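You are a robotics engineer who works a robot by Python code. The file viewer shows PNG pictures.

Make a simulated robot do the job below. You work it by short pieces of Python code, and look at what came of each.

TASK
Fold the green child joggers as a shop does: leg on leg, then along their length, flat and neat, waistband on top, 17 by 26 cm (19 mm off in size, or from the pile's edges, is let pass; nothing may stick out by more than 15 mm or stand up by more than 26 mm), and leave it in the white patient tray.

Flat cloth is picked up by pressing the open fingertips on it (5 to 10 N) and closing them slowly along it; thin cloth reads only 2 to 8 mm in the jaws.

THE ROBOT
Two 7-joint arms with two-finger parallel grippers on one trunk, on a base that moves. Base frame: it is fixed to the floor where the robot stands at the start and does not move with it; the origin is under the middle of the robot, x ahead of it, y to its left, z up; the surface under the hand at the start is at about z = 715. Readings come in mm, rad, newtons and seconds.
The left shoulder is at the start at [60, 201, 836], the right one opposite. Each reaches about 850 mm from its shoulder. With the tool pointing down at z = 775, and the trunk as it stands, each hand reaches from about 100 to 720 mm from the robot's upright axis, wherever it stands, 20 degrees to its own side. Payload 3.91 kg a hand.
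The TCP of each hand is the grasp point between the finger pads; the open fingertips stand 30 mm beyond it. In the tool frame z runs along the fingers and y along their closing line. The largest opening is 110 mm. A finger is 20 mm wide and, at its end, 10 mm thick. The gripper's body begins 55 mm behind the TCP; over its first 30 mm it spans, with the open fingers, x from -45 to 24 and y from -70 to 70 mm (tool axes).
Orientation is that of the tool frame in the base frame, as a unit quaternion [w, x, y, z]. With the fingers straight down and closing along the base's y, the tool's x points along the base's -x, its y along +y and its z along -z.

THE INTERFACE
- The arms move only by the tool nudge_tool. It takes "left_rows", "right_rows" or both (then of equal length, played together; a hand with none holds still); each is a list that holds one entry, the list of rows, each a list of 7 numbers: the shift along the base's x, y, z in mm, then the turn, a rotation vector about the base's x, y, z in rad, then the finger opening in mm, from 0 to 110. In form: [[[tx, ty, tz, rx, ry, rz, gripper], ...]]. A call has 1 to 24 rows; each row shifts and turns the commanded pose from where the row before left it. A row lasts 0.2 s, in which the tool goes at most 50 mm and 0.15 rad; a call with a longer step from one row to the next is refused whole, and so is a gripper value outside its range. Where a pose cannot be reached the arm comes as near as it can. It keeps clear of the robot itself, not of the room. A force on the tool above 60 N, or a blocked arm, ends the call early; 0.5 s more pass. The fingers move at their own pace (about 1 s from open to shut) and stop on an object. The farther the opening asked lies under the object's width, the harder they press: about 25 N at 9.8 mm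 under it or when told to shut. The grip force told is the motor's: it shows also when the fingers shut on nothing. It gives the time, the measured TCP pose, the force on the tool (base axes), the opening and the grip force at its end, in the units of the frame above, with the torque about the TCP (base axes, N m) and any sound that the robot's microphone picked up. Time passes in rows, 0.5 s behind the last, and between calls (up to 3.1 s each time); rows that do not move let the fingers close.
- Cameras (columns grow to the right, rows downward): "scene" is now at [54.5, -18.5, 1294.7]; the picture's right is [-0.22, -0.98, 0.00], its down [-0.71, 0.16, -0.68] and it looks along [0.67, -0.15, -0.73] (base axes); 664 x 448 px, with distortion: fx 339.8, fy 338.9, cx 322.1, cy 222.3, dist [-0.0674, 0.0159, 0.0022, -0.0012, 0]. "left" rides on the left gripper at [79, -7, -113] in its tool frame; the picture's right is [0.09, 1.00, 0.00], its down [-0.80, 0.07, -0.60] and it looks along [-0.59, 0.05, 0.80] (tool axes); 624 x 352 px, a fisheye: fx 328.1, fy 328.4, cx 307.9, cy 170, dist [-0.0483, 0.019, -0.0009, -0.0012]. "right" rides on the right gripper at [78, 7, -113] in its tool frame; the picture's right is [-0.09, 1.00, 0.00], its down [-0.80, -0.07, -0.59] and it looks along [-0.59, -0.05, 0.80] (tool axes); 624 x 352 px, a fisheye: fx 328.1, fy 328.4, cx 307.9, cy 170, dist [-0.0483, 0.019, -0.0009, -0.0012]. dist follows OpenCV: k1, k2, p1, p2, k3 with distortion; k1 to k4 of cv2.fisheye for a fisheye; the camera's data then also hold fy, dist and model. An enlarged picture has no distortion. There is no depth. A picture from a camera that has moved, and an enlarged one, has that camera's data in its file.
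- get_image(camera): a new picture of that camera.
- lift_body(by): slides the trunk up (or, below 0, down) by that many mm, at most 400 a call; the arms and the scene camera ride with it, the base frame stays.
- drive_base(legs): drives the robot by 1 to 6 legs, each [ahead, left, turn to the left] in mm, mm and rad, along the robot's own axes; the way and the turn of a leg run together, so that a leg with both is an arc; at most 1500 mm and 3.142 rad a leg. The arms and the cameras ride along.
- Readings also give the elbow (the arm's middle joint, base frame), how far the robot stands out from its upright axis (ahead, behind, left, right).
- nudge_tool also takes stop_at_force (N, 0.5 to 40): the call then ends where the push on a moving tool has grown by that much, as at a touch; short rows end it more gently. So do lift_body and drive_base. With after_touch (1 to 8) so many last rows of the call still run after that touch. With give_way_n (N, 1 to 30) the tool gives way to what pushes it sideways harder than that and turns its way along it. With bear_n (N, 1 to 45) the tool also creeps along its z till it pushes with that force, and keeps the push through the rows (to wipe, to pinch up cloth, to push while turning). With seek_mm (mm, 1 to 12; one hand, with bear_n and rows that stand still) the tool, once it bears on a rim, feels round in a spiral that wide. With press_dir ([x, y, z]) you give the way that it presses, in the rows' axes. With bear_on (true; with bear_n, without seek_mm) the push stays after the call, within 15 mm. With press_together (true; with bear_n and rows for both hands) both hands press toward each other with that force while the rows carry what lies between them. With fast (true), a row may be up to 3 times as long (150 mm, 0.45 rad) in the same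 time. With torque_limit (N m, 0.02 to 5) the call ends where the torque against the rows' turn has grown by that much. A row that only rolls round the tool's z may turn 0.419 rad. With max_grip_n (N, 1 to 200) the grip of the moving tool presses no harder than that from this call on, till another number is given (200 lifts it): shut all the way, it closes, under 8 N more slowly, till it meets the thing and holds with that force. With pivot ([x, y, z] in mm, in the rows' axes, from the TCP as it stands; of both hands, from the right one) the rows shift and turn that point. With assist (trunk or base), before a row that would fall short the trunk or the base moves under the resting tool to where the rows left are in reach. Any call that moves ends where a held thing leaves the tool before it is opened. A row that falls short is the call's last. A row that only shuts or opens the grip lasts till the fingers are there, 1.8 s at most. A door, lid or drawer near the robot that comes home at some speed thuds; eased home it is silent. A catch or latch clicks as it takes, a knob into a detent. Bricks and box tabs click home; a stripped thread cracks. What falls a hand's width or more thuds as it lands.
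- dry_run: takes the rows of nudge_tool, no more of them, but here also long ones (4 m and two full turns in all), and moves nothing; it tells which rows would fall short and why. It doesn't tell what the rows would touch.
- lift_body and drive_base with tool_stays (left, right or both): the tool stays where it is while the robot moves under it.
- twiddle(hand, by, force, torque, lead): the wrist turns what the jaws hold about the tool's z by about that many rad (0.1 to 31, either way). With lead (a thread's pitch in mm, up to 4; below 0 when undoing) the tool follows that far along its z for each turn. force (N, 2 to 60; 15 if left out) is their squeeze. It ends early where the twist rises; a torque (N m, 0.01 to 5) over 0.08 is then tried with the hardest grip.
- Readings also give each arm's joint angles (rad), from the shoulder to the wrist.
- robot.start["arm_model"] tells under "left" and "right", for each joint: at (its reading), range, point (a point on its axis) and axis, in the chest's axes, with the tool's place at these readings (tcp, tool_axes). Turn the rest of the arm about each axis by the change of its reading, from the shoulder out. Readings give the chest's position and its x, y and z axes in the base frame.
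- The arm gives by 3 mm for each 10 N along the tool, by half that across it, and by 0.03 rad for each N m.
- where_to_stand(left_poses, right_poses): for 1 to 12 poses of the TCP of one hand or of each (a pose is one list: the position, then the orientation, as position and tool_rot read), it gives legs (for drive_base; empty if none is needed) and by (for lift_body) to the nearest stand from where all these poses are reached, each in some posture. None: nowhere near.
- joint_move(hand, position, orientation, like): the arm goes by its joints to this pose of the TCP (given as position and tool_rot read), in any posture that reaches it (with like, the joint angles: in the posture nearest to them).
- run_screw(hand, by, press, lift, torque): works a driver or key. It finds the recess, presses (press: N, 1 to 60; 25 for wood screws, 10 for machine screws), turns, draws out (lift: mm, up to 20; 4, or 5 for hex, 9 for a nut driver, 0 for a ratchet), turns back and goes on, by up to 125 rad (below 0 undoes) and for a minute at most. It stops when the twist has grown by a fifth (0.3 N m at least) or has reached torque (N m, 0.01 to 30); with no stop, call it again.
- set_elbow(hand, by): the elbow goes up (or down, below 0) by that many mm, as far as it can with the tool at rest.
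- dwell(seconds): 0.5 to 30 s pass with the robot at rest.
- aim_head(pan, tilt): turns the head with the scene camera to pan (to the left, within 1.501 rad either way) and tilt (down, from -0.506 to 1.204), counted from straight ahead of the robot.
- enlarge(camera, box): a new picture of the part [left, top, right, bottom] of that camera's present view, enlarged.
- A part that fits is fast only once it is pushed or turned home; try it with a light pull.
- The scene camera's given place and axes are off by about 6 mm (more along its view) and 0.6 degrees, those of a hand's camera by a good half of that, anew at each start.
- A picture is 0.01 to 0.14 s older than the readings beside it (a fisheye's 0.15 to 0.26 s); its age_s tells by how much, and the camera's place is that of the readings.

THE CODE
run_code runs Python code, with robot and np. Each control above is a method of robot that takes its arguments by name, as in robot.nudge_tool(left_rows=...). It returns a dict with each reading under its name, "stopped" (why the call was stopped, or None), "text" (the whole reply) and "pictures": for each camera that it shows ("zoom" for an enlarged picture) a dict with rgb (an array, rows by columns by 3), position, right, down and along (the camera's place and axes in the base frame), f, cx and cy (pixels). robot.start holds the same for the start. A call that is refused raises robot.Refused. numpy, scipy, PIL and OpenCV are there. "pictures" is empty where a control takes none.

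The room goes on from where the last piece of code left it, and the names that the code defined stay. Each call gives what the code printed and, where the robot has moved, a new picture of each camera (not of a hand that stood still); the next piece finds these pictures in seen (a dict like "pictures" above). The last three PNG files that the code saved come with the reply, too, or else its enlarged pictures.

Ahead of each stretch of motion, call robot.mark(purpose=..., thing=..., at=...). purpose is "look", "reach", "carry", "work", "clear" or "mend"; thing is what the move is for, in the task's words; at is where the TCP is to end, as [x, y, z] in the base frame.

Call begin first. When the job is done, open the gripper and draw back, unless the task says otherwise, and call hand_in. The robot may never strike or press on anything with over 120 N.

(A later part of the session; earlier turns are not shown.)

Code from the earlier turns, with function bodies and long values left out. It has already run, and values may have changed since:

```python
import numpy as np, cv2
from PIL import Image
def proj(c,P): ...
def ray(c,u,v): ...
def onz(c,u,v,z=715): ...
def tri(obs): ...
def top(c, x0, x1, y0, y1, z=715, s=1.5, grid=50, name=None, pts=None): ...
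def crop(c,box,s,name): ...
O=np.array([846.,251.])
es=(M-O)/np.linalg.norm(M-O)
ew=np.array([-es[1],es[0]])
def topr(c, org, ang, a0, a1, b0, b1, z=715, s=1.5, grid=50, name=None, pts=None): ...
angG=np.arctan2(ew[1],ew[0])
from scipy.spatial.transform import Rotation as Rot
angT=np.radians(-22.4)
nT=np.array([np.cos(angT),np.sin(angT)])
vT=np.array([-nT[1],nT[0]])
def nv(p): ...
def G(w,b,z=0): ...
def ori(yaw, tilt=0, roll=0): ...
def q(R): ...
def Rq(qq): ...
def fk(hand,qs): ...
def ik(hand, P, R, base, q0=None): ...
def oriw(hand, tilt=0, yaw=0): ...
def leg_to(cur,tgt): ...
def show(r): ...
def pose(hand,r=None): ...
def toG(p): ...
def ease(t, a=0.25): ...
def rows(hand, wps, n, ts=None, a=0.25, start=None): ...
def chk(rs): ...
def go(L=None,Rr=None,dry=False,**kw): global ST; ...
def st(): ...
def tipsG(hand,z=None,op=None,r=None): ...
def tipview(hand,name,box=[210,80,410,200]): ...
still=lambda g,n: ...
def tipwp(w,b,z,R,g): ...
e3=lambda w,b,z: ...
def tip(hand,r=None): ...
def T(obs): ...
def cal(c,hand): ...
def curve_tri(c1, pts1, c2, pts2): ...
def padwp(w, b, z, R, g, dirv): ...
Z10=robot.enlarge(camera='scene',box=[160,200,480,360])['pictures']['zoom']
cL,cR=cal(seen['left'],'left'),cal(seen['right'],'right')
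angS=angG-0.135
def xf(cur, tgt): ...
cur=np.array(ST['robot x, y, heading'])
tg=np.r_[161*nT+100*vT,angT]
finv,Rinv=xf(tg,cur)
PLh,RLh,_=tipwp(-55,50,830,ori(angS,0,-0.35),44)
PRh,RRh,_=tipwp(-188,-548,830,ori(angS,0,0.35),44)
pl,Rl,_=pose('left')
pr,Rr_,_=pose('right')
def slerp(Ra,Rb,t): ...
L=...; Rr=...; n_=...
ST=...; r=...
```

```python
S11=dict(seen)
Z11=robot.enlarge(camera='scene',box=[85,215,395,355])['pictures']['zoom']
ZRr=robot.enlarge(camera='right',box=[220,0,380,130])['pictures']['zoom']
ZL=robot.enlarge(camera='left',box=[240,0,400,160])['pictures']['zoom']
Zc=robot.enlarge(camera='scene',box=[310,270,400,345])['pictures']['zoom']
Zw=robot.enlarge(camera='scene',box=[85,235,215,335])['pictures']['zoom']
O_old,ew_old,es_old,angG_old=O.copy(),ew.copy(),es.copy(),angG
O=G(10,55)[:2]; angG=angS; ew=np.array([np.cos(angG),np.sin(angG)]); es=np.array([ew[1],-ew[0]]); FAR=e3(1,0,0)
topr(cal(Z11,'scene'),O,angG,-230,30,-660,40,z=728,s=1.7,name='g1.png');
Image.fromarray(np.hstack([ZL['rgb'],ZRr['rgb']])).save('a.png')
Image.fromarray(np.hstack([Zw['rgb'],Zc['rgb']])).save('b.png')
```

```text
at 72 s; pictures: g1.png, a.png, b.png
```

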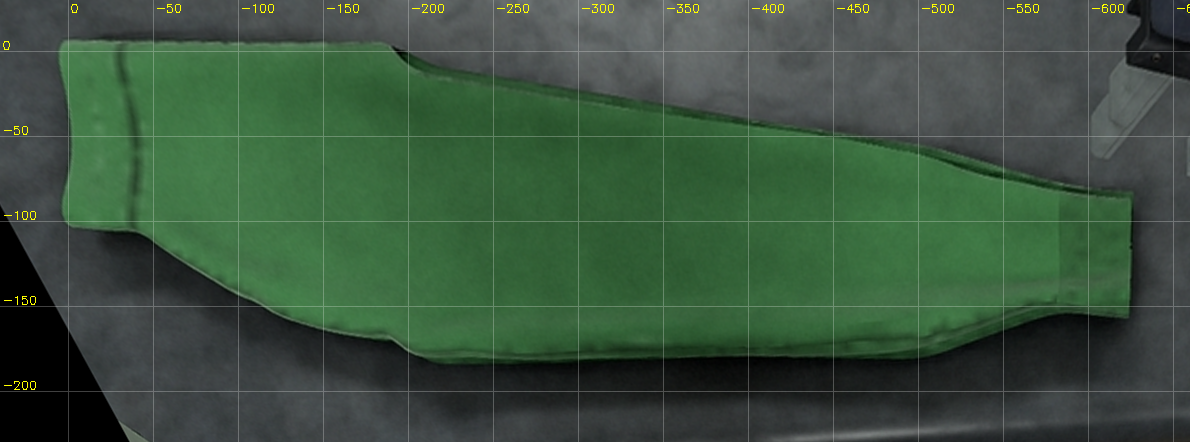

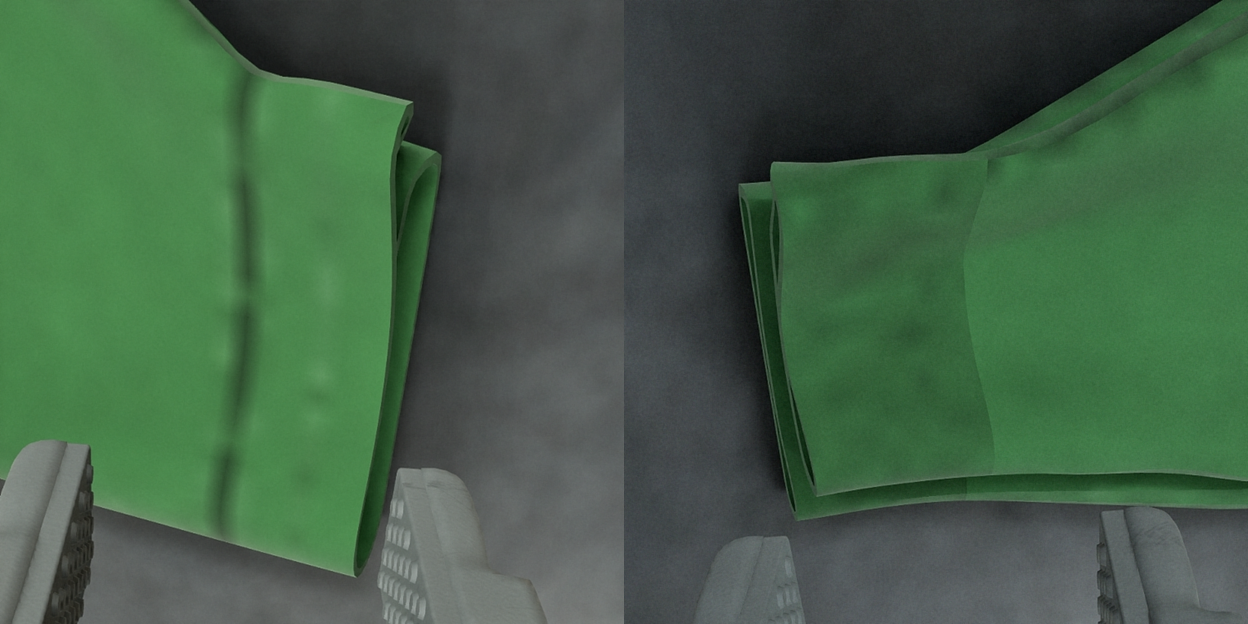

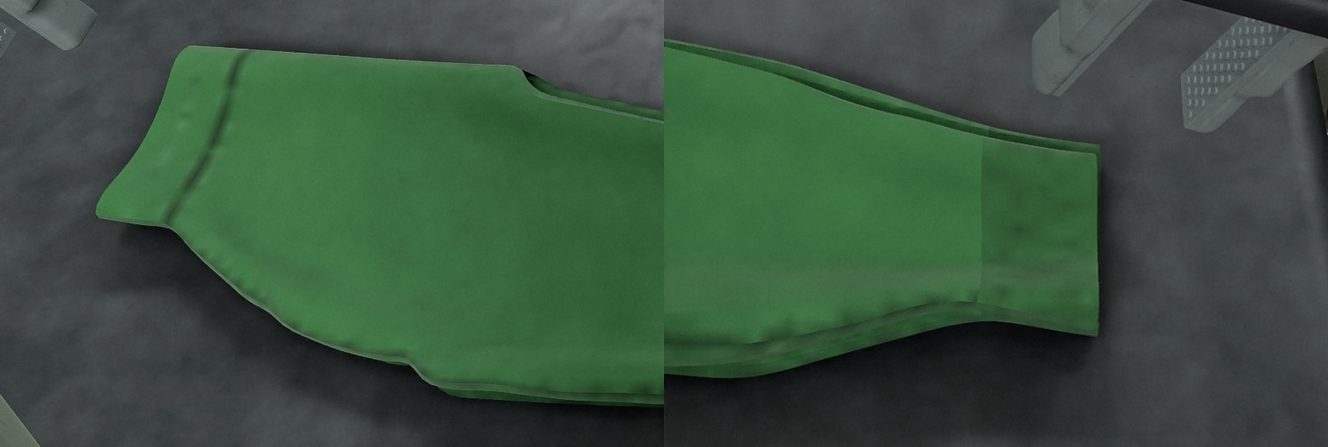

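```python
cw,cc,cl_,cr_=cal(Zw,'scene'),cal(Zc,'scene'),cal(ZL,'left'),cal(ZRr,'right')
print('top cuff inner',T([(cc,1096-664,154),(cr_,817-624,494)]))
print('bot cuff inner',T([(cc,1100-664,145),(cr_,798-624,518)]))
print('top cuff outer',T([(cc,1098-664,323),(cr_,772-624,162)]))
print('bot cuff outer',T([(cc,1097-664,335),(cr_,739-624,184)]))
print('top seam outer',T([(cc,977-664,302),(cr_,988-624,158)]))
print('waist top outer',T([(cw,97,213),(cl_,412,102)]))
print('waist seam outer',T([(cw,168,226),(cl_,249,68)]))
print('waist fold corner',T([(cw,189,46),(cl_,356,576)]))
print('waist seam fold',T([(cw,247,50),(cl_,221,540)]))
print('bot waist outer',[toG(onz(cl_,440,153,z_)) for z_ in (718,724,730)])
print('bot hip step',toG(onz(cw,455,398,719)),'top',toG(onz(cw,440,388,730)),'crotch',toG(onz(cw,515,66,732)))
print(toG(cl_['position']),toG(cr_['position']),toG(cw['position']),toG(ST['robot x, y, heading']))
```

```text
top cuff inner (array([ -94.26, -623.37,  742.5 ]), array([0.2, 0.2]))
bot cuff inner (array([ -83.61, -626.64,  729.43]), array([0.2, 0.2]))
top cuff outer (array([-160.42, -621.58,  747.66]), array([0.4, 0.4]))
bot cuff outer (array([-153.24, -624.43,  720.69]), array([0.5, 0.5]))
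top seam outer (array([-155.17, -580.39,  746.5 ]), array([0.5, 0.5]))
waist top outer (array([-109.03,  -12.54,  744.09]), array([0.1, 0.1]))
waist seam outer (array([-109.61,  -46.92,  737.48]), array([0.6, 0.6]))
waist fold corner (array([ -3.71,  -8.4 , 740.06]), array([0.9, 0.9]))
waist seam fold (array([ -5.04, -42.96, 742.12]), array([0.6, 0.6]))
bot waist outer [array([-96.34, -10.58, 718.  ]), array([-97.54,  -9.45, 724.  ]), array([-98.74,  -8.32, 730.  ])]
bot hip step [-181.26 -214.21  719.  ] top [-181.12 -210.64  730.  ] crotch [   2.12 -187.94  732.  ]
[-145.27   35.5   963.47] [-195.16 -658.68  966.35] [-440.13 -538.83 1401.61] [-498.3  -548.39   -0.39]
at 72 s; pictures: none, as the robot has not moved
```

```python
PB=e3(0,1,0)
RL0=ori(angG,0,-0.18); RR0=ori(angG,0,0.19)
L=rows('left',[padwp(-78,-43,762,RL0,40,-PB)],6)
Rr=rows('right',[padwp(-120,-594,762,RR0,38,PB)],6)
robot.mark(purpose='reach',thing='cuffs and waistband of the green joggers',at=list(padwp(-120,-594,724.5,RR0,38,PB)[0]))
r=go(L,Rr)
ZRr=robot.enlarge(camera='right',box=[200,10,410,200])['pictures']['zoom']
ZL=robot.enlarge(camera='left',box=[200,10,410,200])['pictures']['zoom']
Image.fromarray(np.hstack([ZL['rgb'],ZRr['rgb']])).save('a.png')
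topr(cal(ZL,'left'),O,angG,-130,20,-90,40,z=725,s=4,grid=20,name='g1.png',pts=tipsG('left'));
topr(cal(ZRr,'right'),O,angG,-180,-50,-670,-540,z=725,s=4,grid=20,name='g2.png',pts=tipsG('right'));
```

```text
t 74.8 stopped None chest z 946.1
  left wbz [-78.05 -18.55 788.6 ] F [-0.1, -0.1, 0.0] M [0.01, -0.01, -0.01] open 40.9 grip 0.0
  right wbz [-120.6  -619.95  786.9 ] F [0.3, 0.4, -0.1] M [-0.05, 0.04, 0.0] open 38.0 grip 0.0
at 75 s; pictures: scene, right, left, a.png, g1.png, g2.png
```

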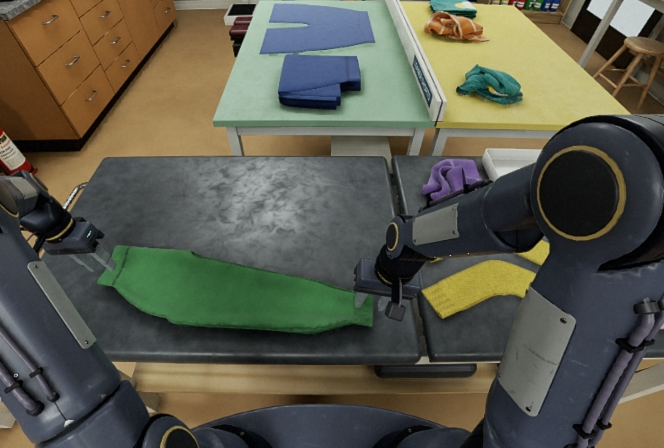

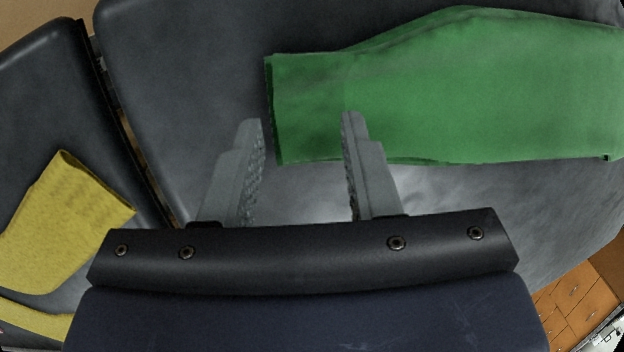

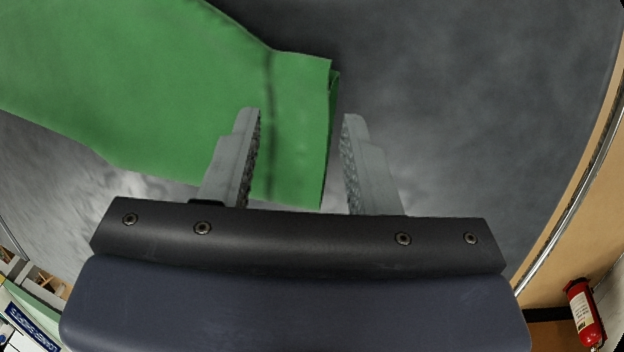

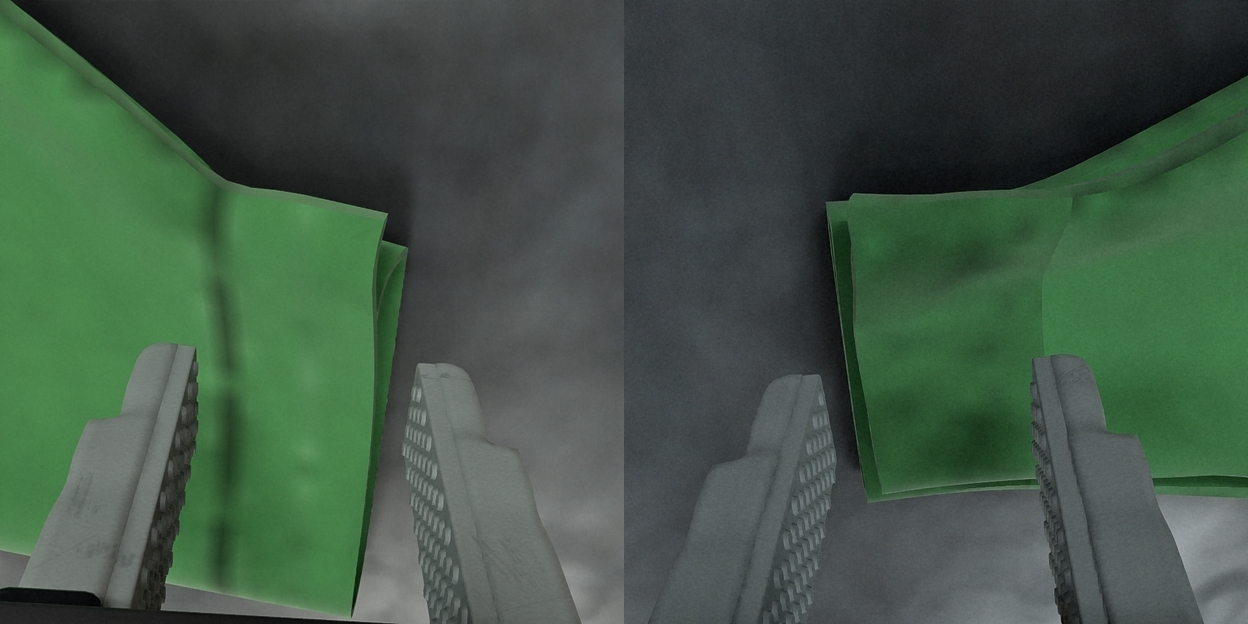

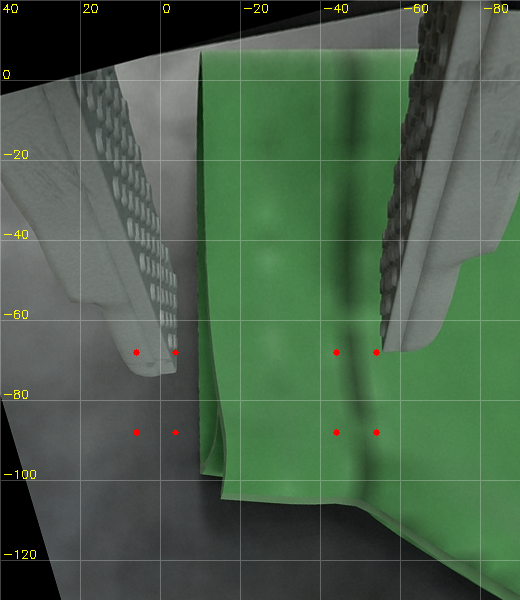

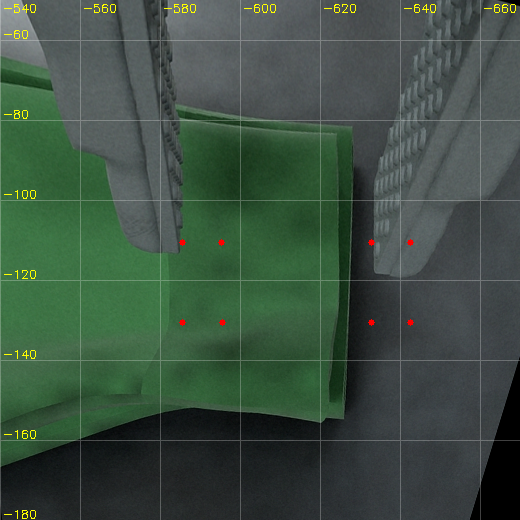

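```python
L=rows('left',[padwp(-78,-43.5,728,RL0,40,-PB)],4)
Rr=rows('right',[padwp(-119,-594.5,728,RR0,38,PB)],4)
r=go(L,Rr)
r=go(still(40,4),still(38,4),bear_n=6,bear_on=True)
for h in('left','right'): print(np.array(tipsG(h))[::2])
ZRr=robot.enlarge(camera='right',box=[200,10,410,200])['pictures']['zoom']
ZL=robot.enlarge(camera='left',box=[200,10,410,200])['pictures']['zoom']
Image.fromarray(np.hstack([ZL['rgb'],ZRr['rgb']])).save('a.png')
```

```text
t 76.1 stopped None chest z 946.1
  left wbz [-77.78 -18.42 754.  ] F [-0.6, 0.0, 1.1] M [-0.02, -0.01, 0.01] open 40.9 grip 0.1
  right wbz [-119.12 -618.22  754.1 ] F [0.2, 0.2, 0.5] M [-0.01, -0.02, -0.01] open 38.0 grip 0.0
t 77.4 stopped None chest z 946.2
  left wbz [-77.29 -18.96 751.1 ] F [-0.3, 0.9, 4.2] M [-0.07, 0.09, -0.03] open 40.9 grip 0.2
  right wbz [-119.02 -617.06  750.4 ] F [-0.1, -0.8, 3.1] M [0.06, -0.04, -0.01] open 38.0 grip 0.1
[[-67.36 -44.39 725.16]
 [-67.36 -54.23 726.92]
 [-67.33  -4.13 717.95]
 [-67.33   5.71 716.18]]
[[-108.82 -630.16  717.46]
 [-108.8  -639.99  715.6 ]
 [-108.88 -592.82  724.5 ]
 [-108.9  -582.99  726.35]]
at 78 s; pictures: scene, right, left, a.png
```

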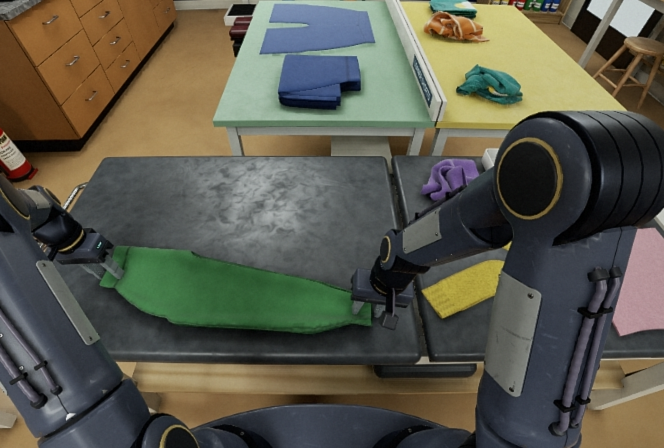

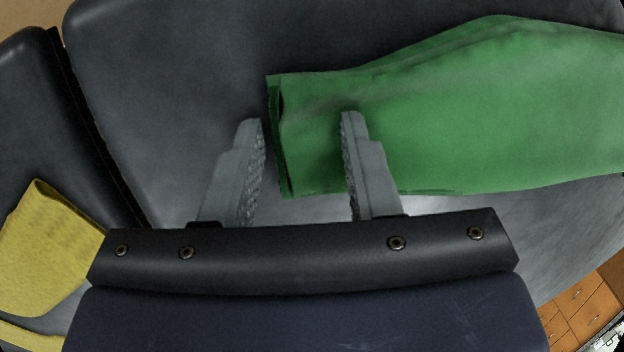

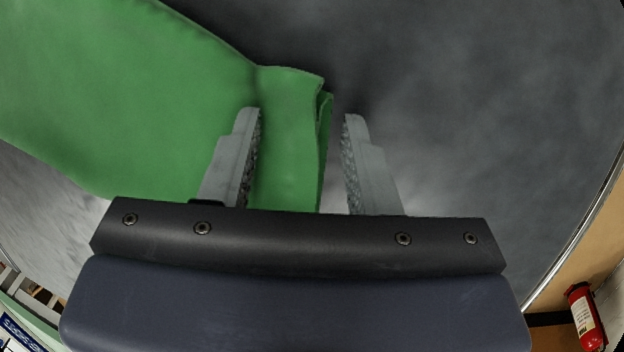

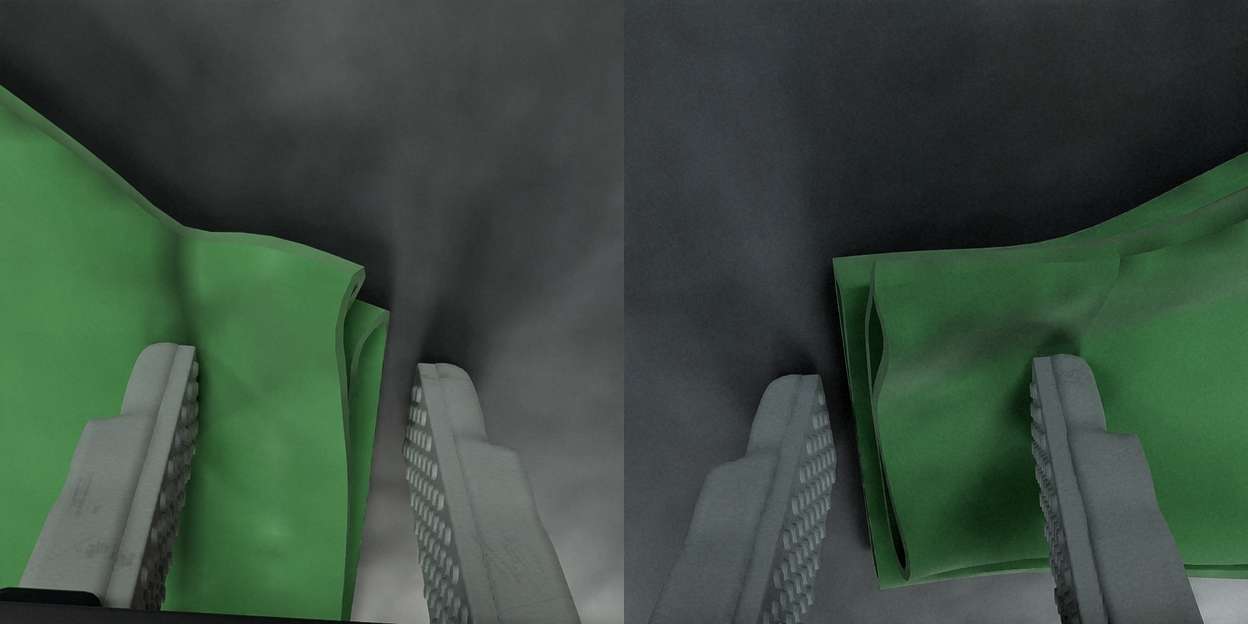

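```python
def seq_rows(hand,poses):
    p,R,_=pose(hand); out=[]
    for P,Rn,g in poses:
        out.append([float(x) for x in np.r_[P-p,(Rn*R.inv()).as_rotvec(),g]]); p,R=P,Rn
    return out
def pad(hand,dirv):
    p,R,g=pose(hand); sy=np.sign(R.apply([0,1,0])@dirv); return toG(p+R.apply([0,sy*g/2,30]))
def pinch_rows(hand,dirv,sg,gs,rhos,tilt=0):
    c=pad(hand,dirv); ps=[padwp(*c,ori(angG,tilt,sg*r_),g,dirv) for g,r_ in zip(gs,rhos)]
    return seq_rows(hand,ps)+still(0,2)
rh=[.205,.23,.26,.30,.34,.38,.39]
L=pinch_rows('left',-PB,-1,[35,30,25,21,17,13,10],rh)
Rr=pinch_rows('right',PB,1,[34,29,25,21,17,13,10],rh)
print(np.array(Rr))
robot.mark(purpose='work',thing='pinch cuffs and waistband',at=list(padwp(-119,-593,724.5,ori(angG,0,.39),10,PB)[0]))
r=go(L,Rr,bear_n=5)
ZRr=robot.enlarge(camera='right',box=[200,10,410,200])['pictures']['zoom']
ZL=robot.enlarge(camera='left',box=[200,10,410,200])['pictures']['zoom']
Image.fromarray(np.hstack([ZL['rgb'],ZRr['rgb']])).save('a.png')
print(tip('left'),tip('right'))
```

```text
[[ 0.78  1.27 -0.05  0.02 -0.   -0.   34.  ]
 [ 0.79  1.61 -0.01  0.02 -0.01  0.   29.  ]
 [ 0.52  1.04 -0.13  0.03 -0.01 -0.   25.  ]
 [ 0.4   0.8  -0.22  0.04 -0.02 -0.   21.  ]
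 [ 0.39  0.79 -0.11  0.04 -0.02  0.   17.  ]
 [ 0.38  0.77  0.    0.04 -0.02 -0.   13.  ]
 [ 0.5   1.02  0.4   0.01 -0.    0.   10.  ]
 [ 0.    0.    0.    0.    0.    0.    0.  ]
 [ 0.    0.    0.    0.    0.    0.    0.  ]]
t 80.0 stopped None chest z 946.1
  left wbz [-77.11 -29.02 752.1 ] F [-0.1, 0.7, 5.2] M [-0.01, -0.01, 0.01] open 7.0 grip 15.6
  right wbz [-118.76 -609.01  750.3 ] F [-0.6, -0.6, 4.4] M [0.06, 0.04, 0.01] open 7.4 grip 16.4
[-76.99 -40.47 724.37] [-118.77 -597.53  722.58]
at 80 s; pictures: scene, right, left, a.png
```

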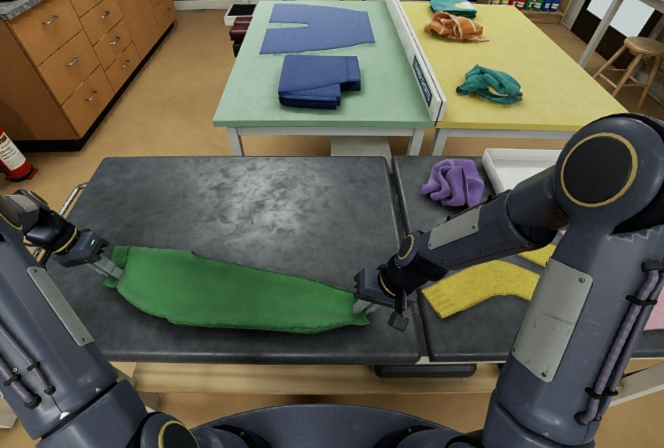

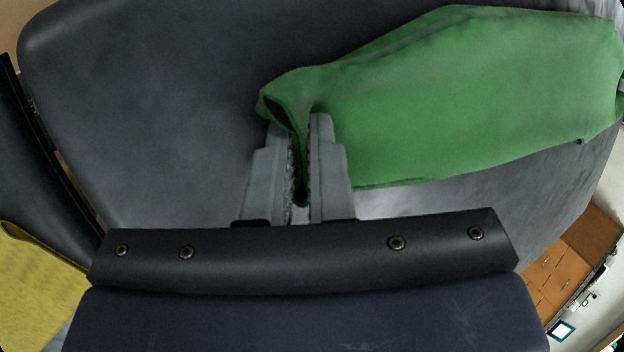

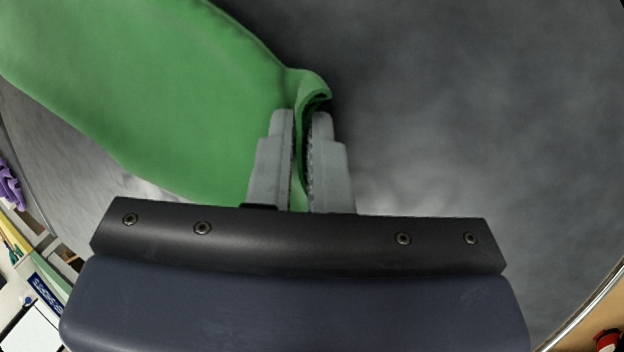

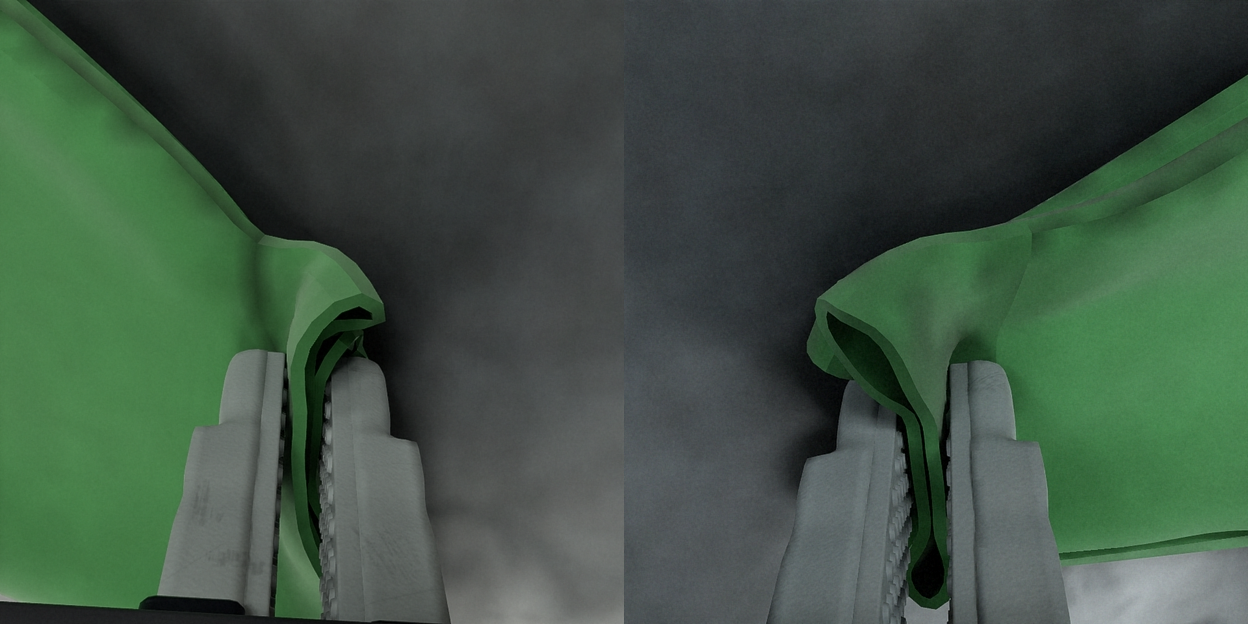

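```python
Zc=robot.enlarge(camera='scene',box=[325,275,405,340])['pictures']['zoom']
Zw=robot.enlarge(camera='scene',box=[80,235,160,300])['pictures']['zoom']
ZRr=robot.enlarge(camera='right',box=[240,55,350,165])['pictures']['zoom']
ZL=robot.enlarge(camera='left',box=[255,50,365,160])['pictures']['zoom']
Image.fromarray(np.hstack([ZL['rgb'],ZRr['rgb']])).save('a.png')
gam=lambda im:(255*(im/255.)**0.65).astype(np.uint8)
Image.fromarray(gam(np.hstack([ZL['rgb'],ZRr['rgb']]))).save('a.png')
Image.fromarray(gam(np.hstack([Zw['rgb'],Zc['rgb']]))).save('b.png')
```

```text
at 83 s; pictures: a.png, b.png
```

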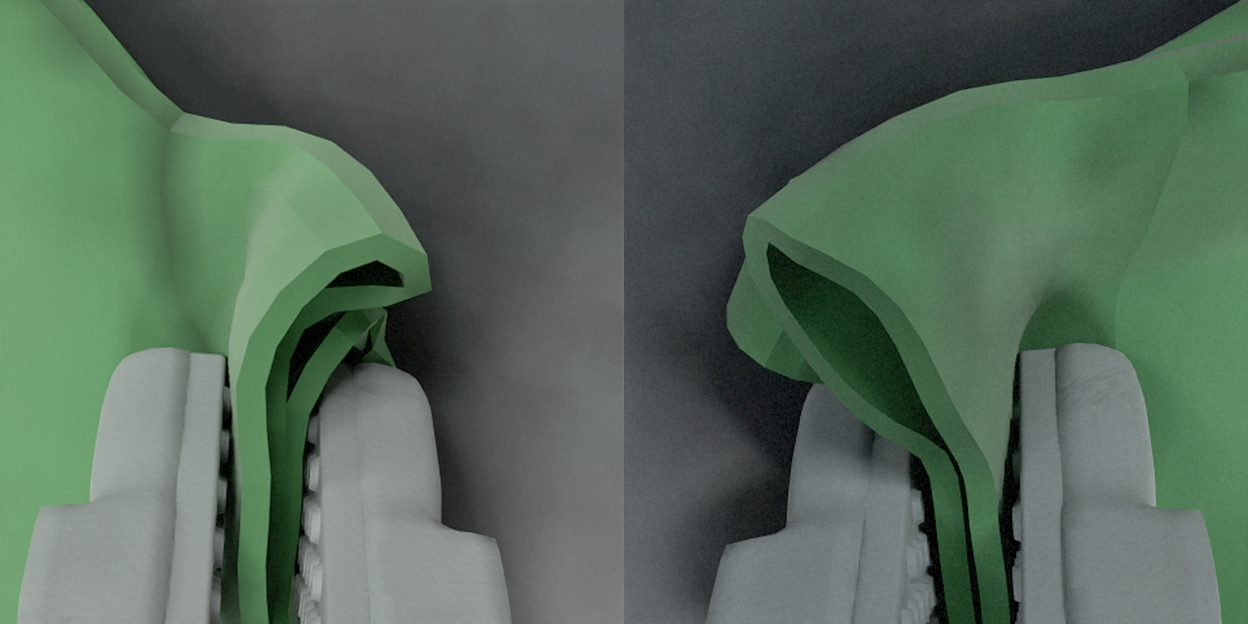

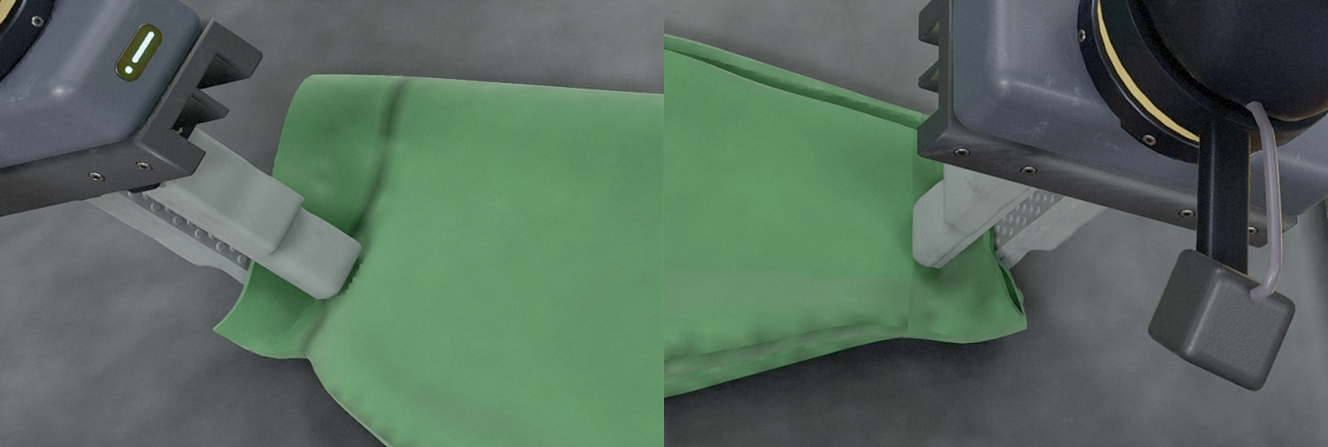

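```python
robot.mark(purpose='work',thing='fold the cuffs in',at=list(tipwp(-119,-463,754,ori(angG,0,-.7),0)[0]))
wr=[(-119,-584,748,.36),(-119,-556,772,.15),(-119,-522,784,-.15)]
Rr=rows('right',[tipwp(*p[:3],ori(angG,0,p[3]),0) for p in wr],8,ts=[.3,.66,1],a=0.2)
print(chk(Rr))
r=go(None,Rr)
Zc=robot.enlarge(camera='scene',box=[280,250,410,350])['pictures']['zoom']
ZRr=robot.enlarge(camera='right',box=[200,10,410,200])['pictures']['zoom']
```

```text
(np.float64(19.5), np.float64(0.13))
t 85.0 stopped None chest z 946.1
  left wbz [-76.98 -29.07 752.  ] F [-0.2, 0.6, 5.5] M [-0.03, 0.0, 0.01] open 7.0 grip 15.2
  right wbz [-119.32 -517.59  812.3 ] F [0.4, -0.5, -0.2] M [0.12, 0.02, -0.02] open 7.2 grip 15.7
at 85 s; pictures: scene, right, 178_zoom.png, 179_zoom.png
```

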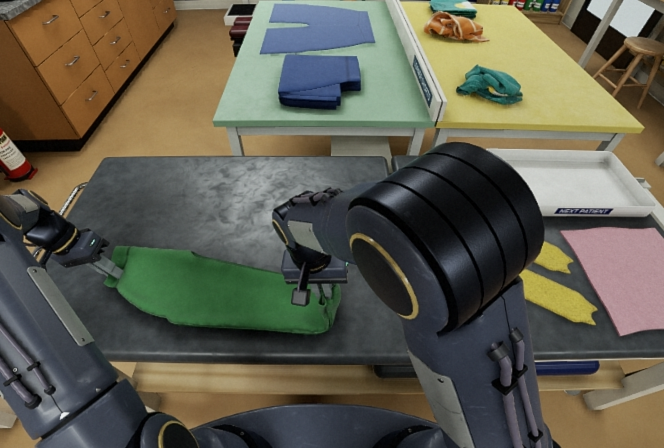

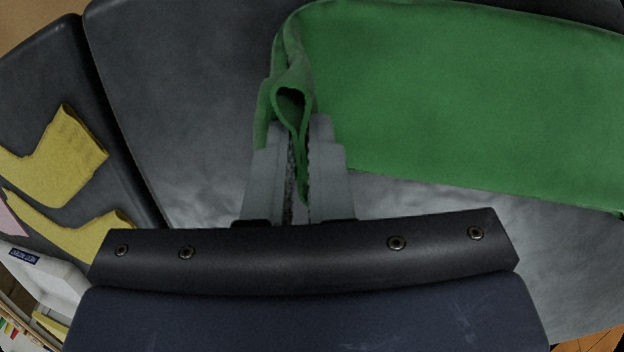

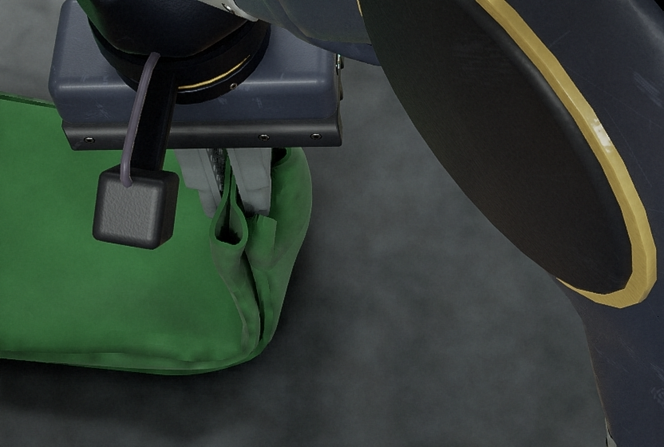

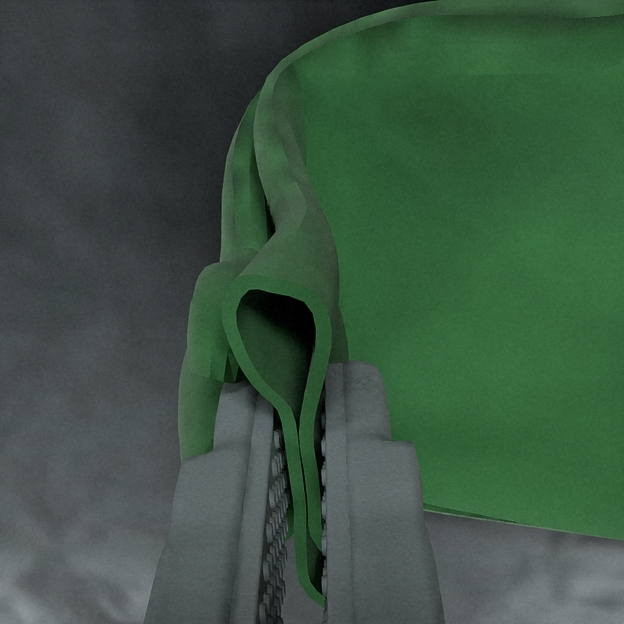

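```python
wr=[(-119,-492,777,-.45),(-119,-472,764,-.64),(-119,-463,752,-.7)]
Rr=rows('right',[tipwp(*p[:3],ori(angG,0,p[3]),0) for p in wr],7,ts=[.42,.78,1],a=0.2)
r=go(None,Rr,dry=True)
r=go(None,Rr)
Zc=robot.enlarge(camera='scene',box=[250,250,380,350])['pictures']['zoom']
ZRr=robot.enlarge(camera='right',box=[160,0,400,200])['pictures']['zoom']
```

```text
[(np.float64(16.4), np.float64(0.125))]
every row is in reach
t 86.7 stopped None chest z 946.1
  left wbz [-77.02 -28.98 752.  ] F [-0.3, 0.4, 5.7] M [-0.01, 0.0, 0.0] open 7.0 grip 15.3
  right wbz [-118.84 -443.18  775.  ] F [0.1, -0.7, -0.3] M [0.07, -0.01, -0.03] open 7.0 grip 15.5
at 87 s; pictures: scene, right, 183_zoom.png, 184_zoom.png
```

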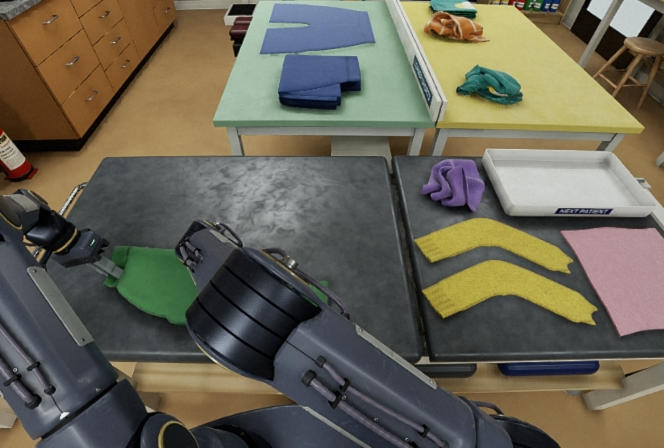

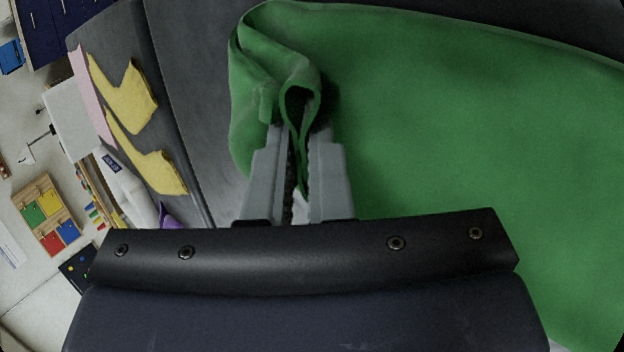

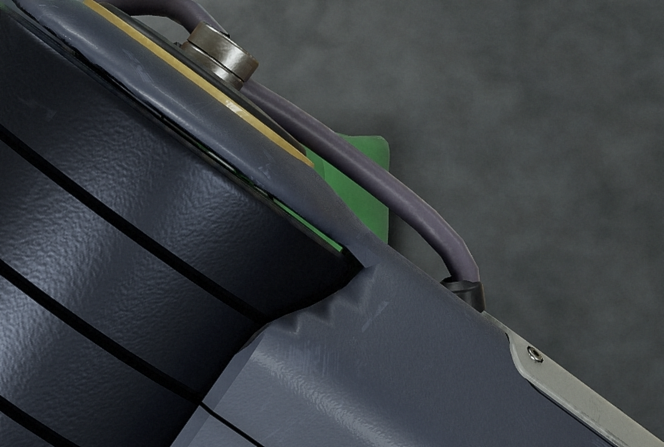

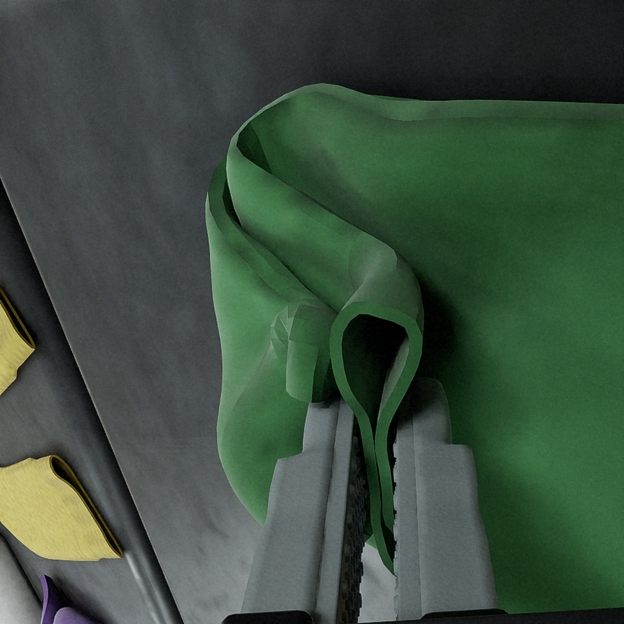

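```python
cc=cal(Zc,'scene'); cr_=cal(ZRr,'right')
for z_ in (725,735): print(z_,toG(onz(cc,389,150,z_)),toG(onz(cc,387,238,z_)))
print(toG(cr_['position']),tip('right'))
for uv in ((206,200),(218,350),(220,460),(330,85),(240,135)):
    print(uv,[toG(onz(cr_,*uv,z_)) for z_ in (725,740,750)])
print(ST['right_elbow'],ST['right_joint angles'])
```

```text
725 [ -61.63 -525.89  725.  ] [-110.15 -527.73  725.  ]
735 [ -67.23 -526.06  735.  ] [-115.03 -527.87  735.  ]
[-201.06 -364.38  853.94] [-118.83 -462.56  752.1 ]
(206, 200) [array([-153.59, -549.58,  725.  ]), array([-159.12, -528.03,  740.  ]), array([-162.8 , -513.67,  750.  ])]
(218, 350) [array([-103.72, -562.59,  725.  ]), array([-115.04, -539.53,  740.  ]), array([-122.59, -524.16,  750.  ])]
(220, 460) [array([ -52.38, -580.44,  725.  ]), array([ -69.67, -555.3 ,  740.  ]), array([ -81.21, -538.55,  750.  ])]
(330, 85) [array([-182.8 , -493.39,  725.  ]), array([-184.93, -478.38,  740.  ]), array([-186.34, -468.38,  750.  ])]
(240, 135) [array([-171.45, -528.26,  725.  ]), array([-174.89, -509.19,  740.  ]), array([-177.19, -496.48,  750.  ])]
[381.0, 16.0, 1117.0] [-1.185, 1.361, -0.579, 1.258, -0.066, 1.445, 0.89]
at 87 s; pictures: none, as the robot has not moved
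```

```python
robot.mark(purpose='clear',thing='cuffs of the green joggers',at=list(G(-140,-790,880)))
p,R,_=pose('right'); uu=e3(0,-np.cos(.7),np.sin(.7)); zt=R.apply([0,0,1])
rr=[[0,0,0,0,0,0,18.],[*map(float,uu*4),0,0,0,26.],[*map(float,uu*4),0,0,0,34.]]
p1=p+uu*8
wps=[(p1-zt*38,slerp(R,ori(angG,0,0),.1),38),tipwp(-125,-520,850,ori(angG,0.1,-.25),50),tipwp(-140,-790,850,ori(angG,0.25,.3),60)]
Rr=rr+rows('right',wps,15,ts=[.16,.46,1],a=0.15,start=(p1,R,34))
r=go(None,Rr,dry=True)
if 'every row' in r['text']:
    r=go(None,Rr)
    Z12=robot.enlarge(camera='scene',box=[85,215,395,355])['pictures']['zoom']
    Zc=robot.enlarge(camera='scene',box=[250,255,370,345])['pictures']['zoom']
```

```text
[(np.float64(48.3), np.float64(0.121))]
every row is in reach
t 92.5 stopped None chest z 946.2
  left wbz [-77.07 -29.56 752.1 ] F [0.0, 0.7, 5.2] M [-0.02, 0.01, 0.0] open 7.0 grip 15.8
  right wbz [-146.43 -799.04  877.5 ] F [-0.1, 0.0, 0.1] M [-0.01, 0.0, -0.01] open 58.3 grip 0.1
at 92 s; pictures: scene, right, 188_zoom.png, 189_zoom.png
```

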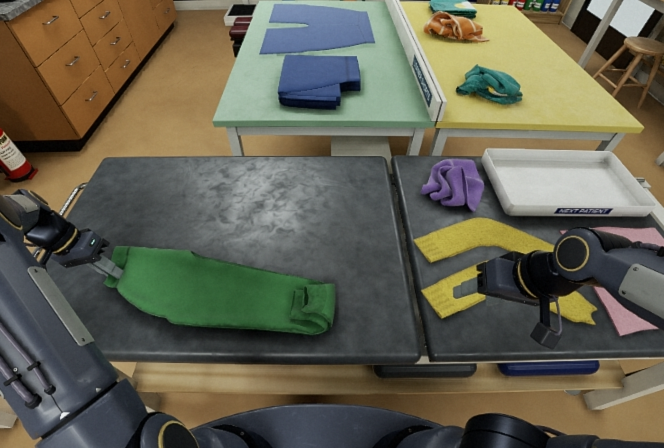

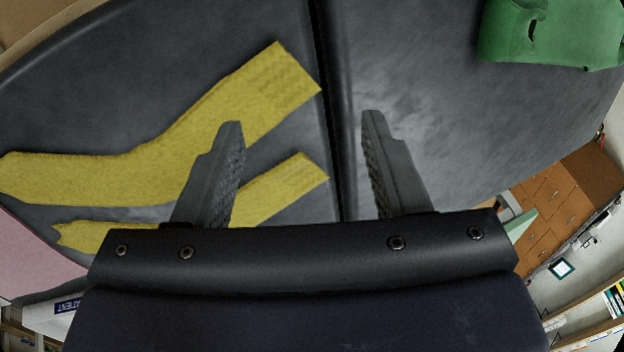

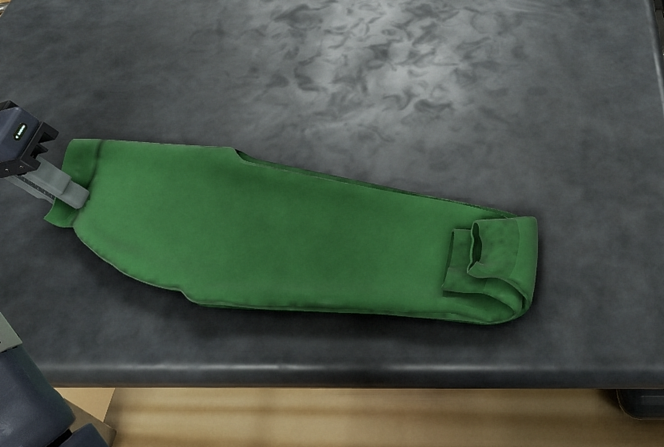

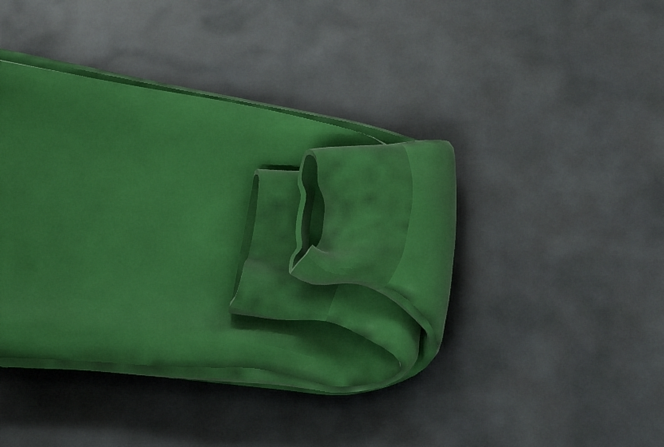

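```python
ZRr=robot.enlarge(camera='right',box=[465,0,585,90])['pictures']['zoom']
Image.fromarray(gam(np.hstack([ZRr['rgb'][:447],Zc['rgb']]))).save('a.png'); print(ZRr['rgb'].shape)
Image.fromarray(gam(ZRr['rgb'])).save('b.png')
topr(cal(Z12,'scene'),O,angG,-230,30,-660,40,z=728,s=1.7,name='g1.png');
```

```text
(624, 624, 3)
at 92 s; pictures: a.png, b.png, g1.png
```

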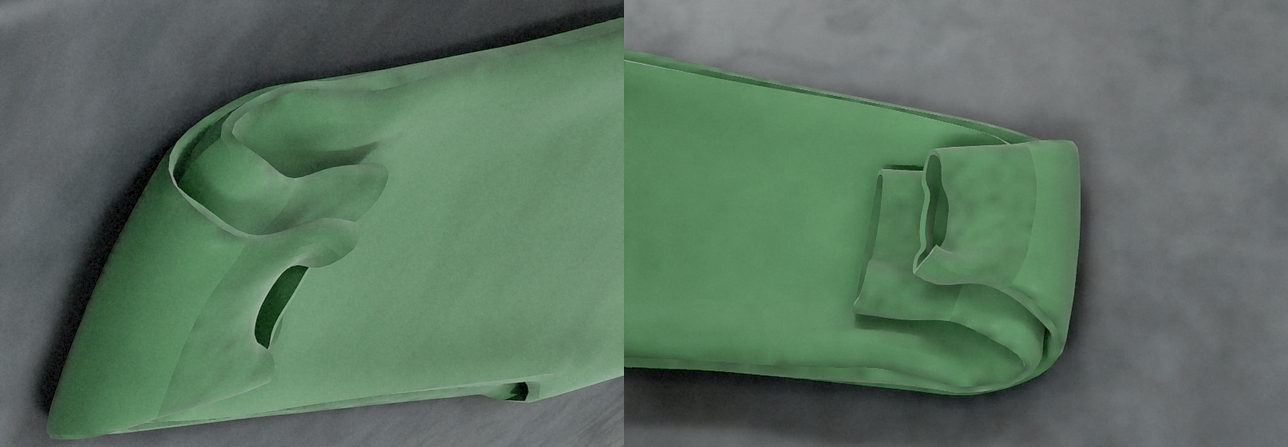

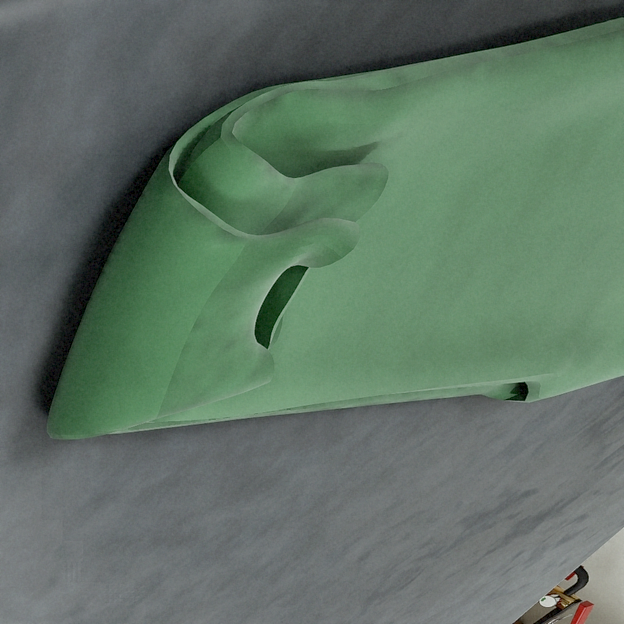

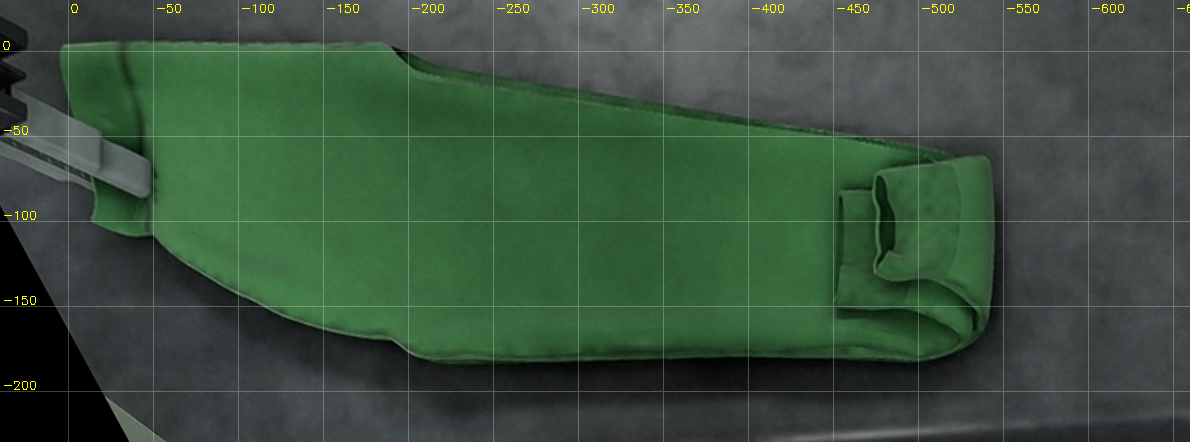

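```python
cc=cal(Zc,'scene'); cr_=cal(ZRr,'right')
print('outer cuff near corner',T([(cc,291,272),(cr_,358,225)]))
print('inner cuff near corner',T([(cc,231,306),(cr_,388,170)]))
print('outer cuff seam near',T([(cc,385,284),(cr_,250,236)]))
print('inner cuff seam near',T([(cc,328,320),(cr_,298,177)]))
print('outer cuff far corner',T([(cc,308,150),(cr_,272,380)]))
print('outer cuff seam far',T([(cc,403,143),(cr_,160,417)]))
```

```text
outer cuff near corner (array([-144.99, -478.21,  761.13]), array([0.7, 0.7]))
inner cuff near corner (array([-154.  , -453.35,  744.86]), array([0.9, 0.9]))
outer cuff seam near (array([-145.22, -516.83,  753.43]), array([0.4, 0.4]))
inner cuff seam near (array([-157.22, -494.03,  743.02]), array([0.3, 0.3]))
outer cuff far corner (array([ -91.71, -479.94,  765.82]), array([0.1, 0.1]))
outer cuff seam far (array([ -81.43, -520.09,  757.59]), array([0.4, 0.4]))
at 92 s; pictures: none, as the robot has not moved
```

```python
Rv=ori(angG,0,0)
robot.mark(purpose='work',thing='press the cuff fold flat',at=list(G(-117,-494,764)))
Rr=rows('right',[tipwp(-122,-600,815,ori(angG,.08,.1),38),tipwp(-117,-516,780,Rv,32),tipwp(-117,-511,757,Rv,32),tipwp(-117,-497,745,Rv,32),tipwp(-117,-495,737,Rv,32)],14,ts=[.34,.6,.76,.9,1],a=0.15)
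print(chk(Rr))
r=go(None,Rr)
r=go(None,still(32,7),bear_n=12)
print(tip('right'))
ZRr=robot.enlarge(camera='right',box=[180,0,420,200])['pictures']['zoom']
```

```text
(np.float64(53.1), np.float64(0.069))
Traceback (most recent call last):
  File "code59", line 6, in <module>
    r=go(None,Rr)
  File "code15", line 39, in go
    r=robot.nudge_tool(**a,**kw); ST=r
Refused: row 3 steps farther than a row can; nothing moved
at 92 s; pictures: scene
```

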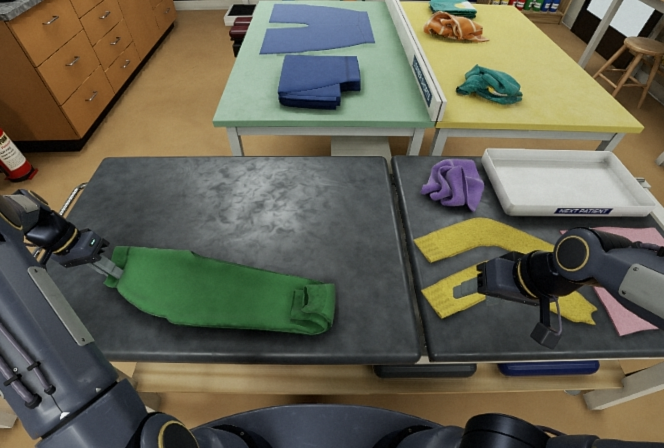

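```python
Rr=rows('right',[tipwp(-122,-600,815,ori(angG,.08,.1),38),tipwp(-117,-516,780,Rv,32),tipwp(-117,-511,757,Rv,32),tipwp(-117,-497,745,Rv,32),tipwp(-117,-495,737,Rv,32)],16,ts=[.36,.62,.77,.9,1],a=0.15)
print(chk(Rr))
r=go(None,Rr)
r=go(None,still(32,7),bear_n=12)
print(tip('right'))
ZRr=robot.enlarge(camera='right',box=[180,0,420,200])['pictures']['zoom']
```

```text
(np.float64(43.7), np.float64(0.057))
t 96.0 stopped None chest z 946.3
  left wbz [-76.98 -29.29 752.  ] F [-0.7, -0.1, 5.9] M [-0.02, 0.02, -0.01] open 7.0 grip 15.2
  right wbz [-117.42 -493.67  767.9 ] F [0.4, -1.6, 3.1] M [0.0, 0.08, 0.0] open 31.9 grip 0.7
t 97.6 stopped None chest z 946.4
  left wbz [-77.07 -29.34 752.  ] F [-0.4, -0.1, 5.9] M [-0.02, 0.02, 0.0] open 7.0 grip 15.1
  right wbz [-117.29 -493.72  763.3 ] F [-0.4, -1.3, 9.6] M [-0.08, 0.08, -0.01] open 31.9 grip 0.5
[-117.14 -493.81  733.3 ]
at 98 s; pictures: scene, right, 196_zoom.png
```

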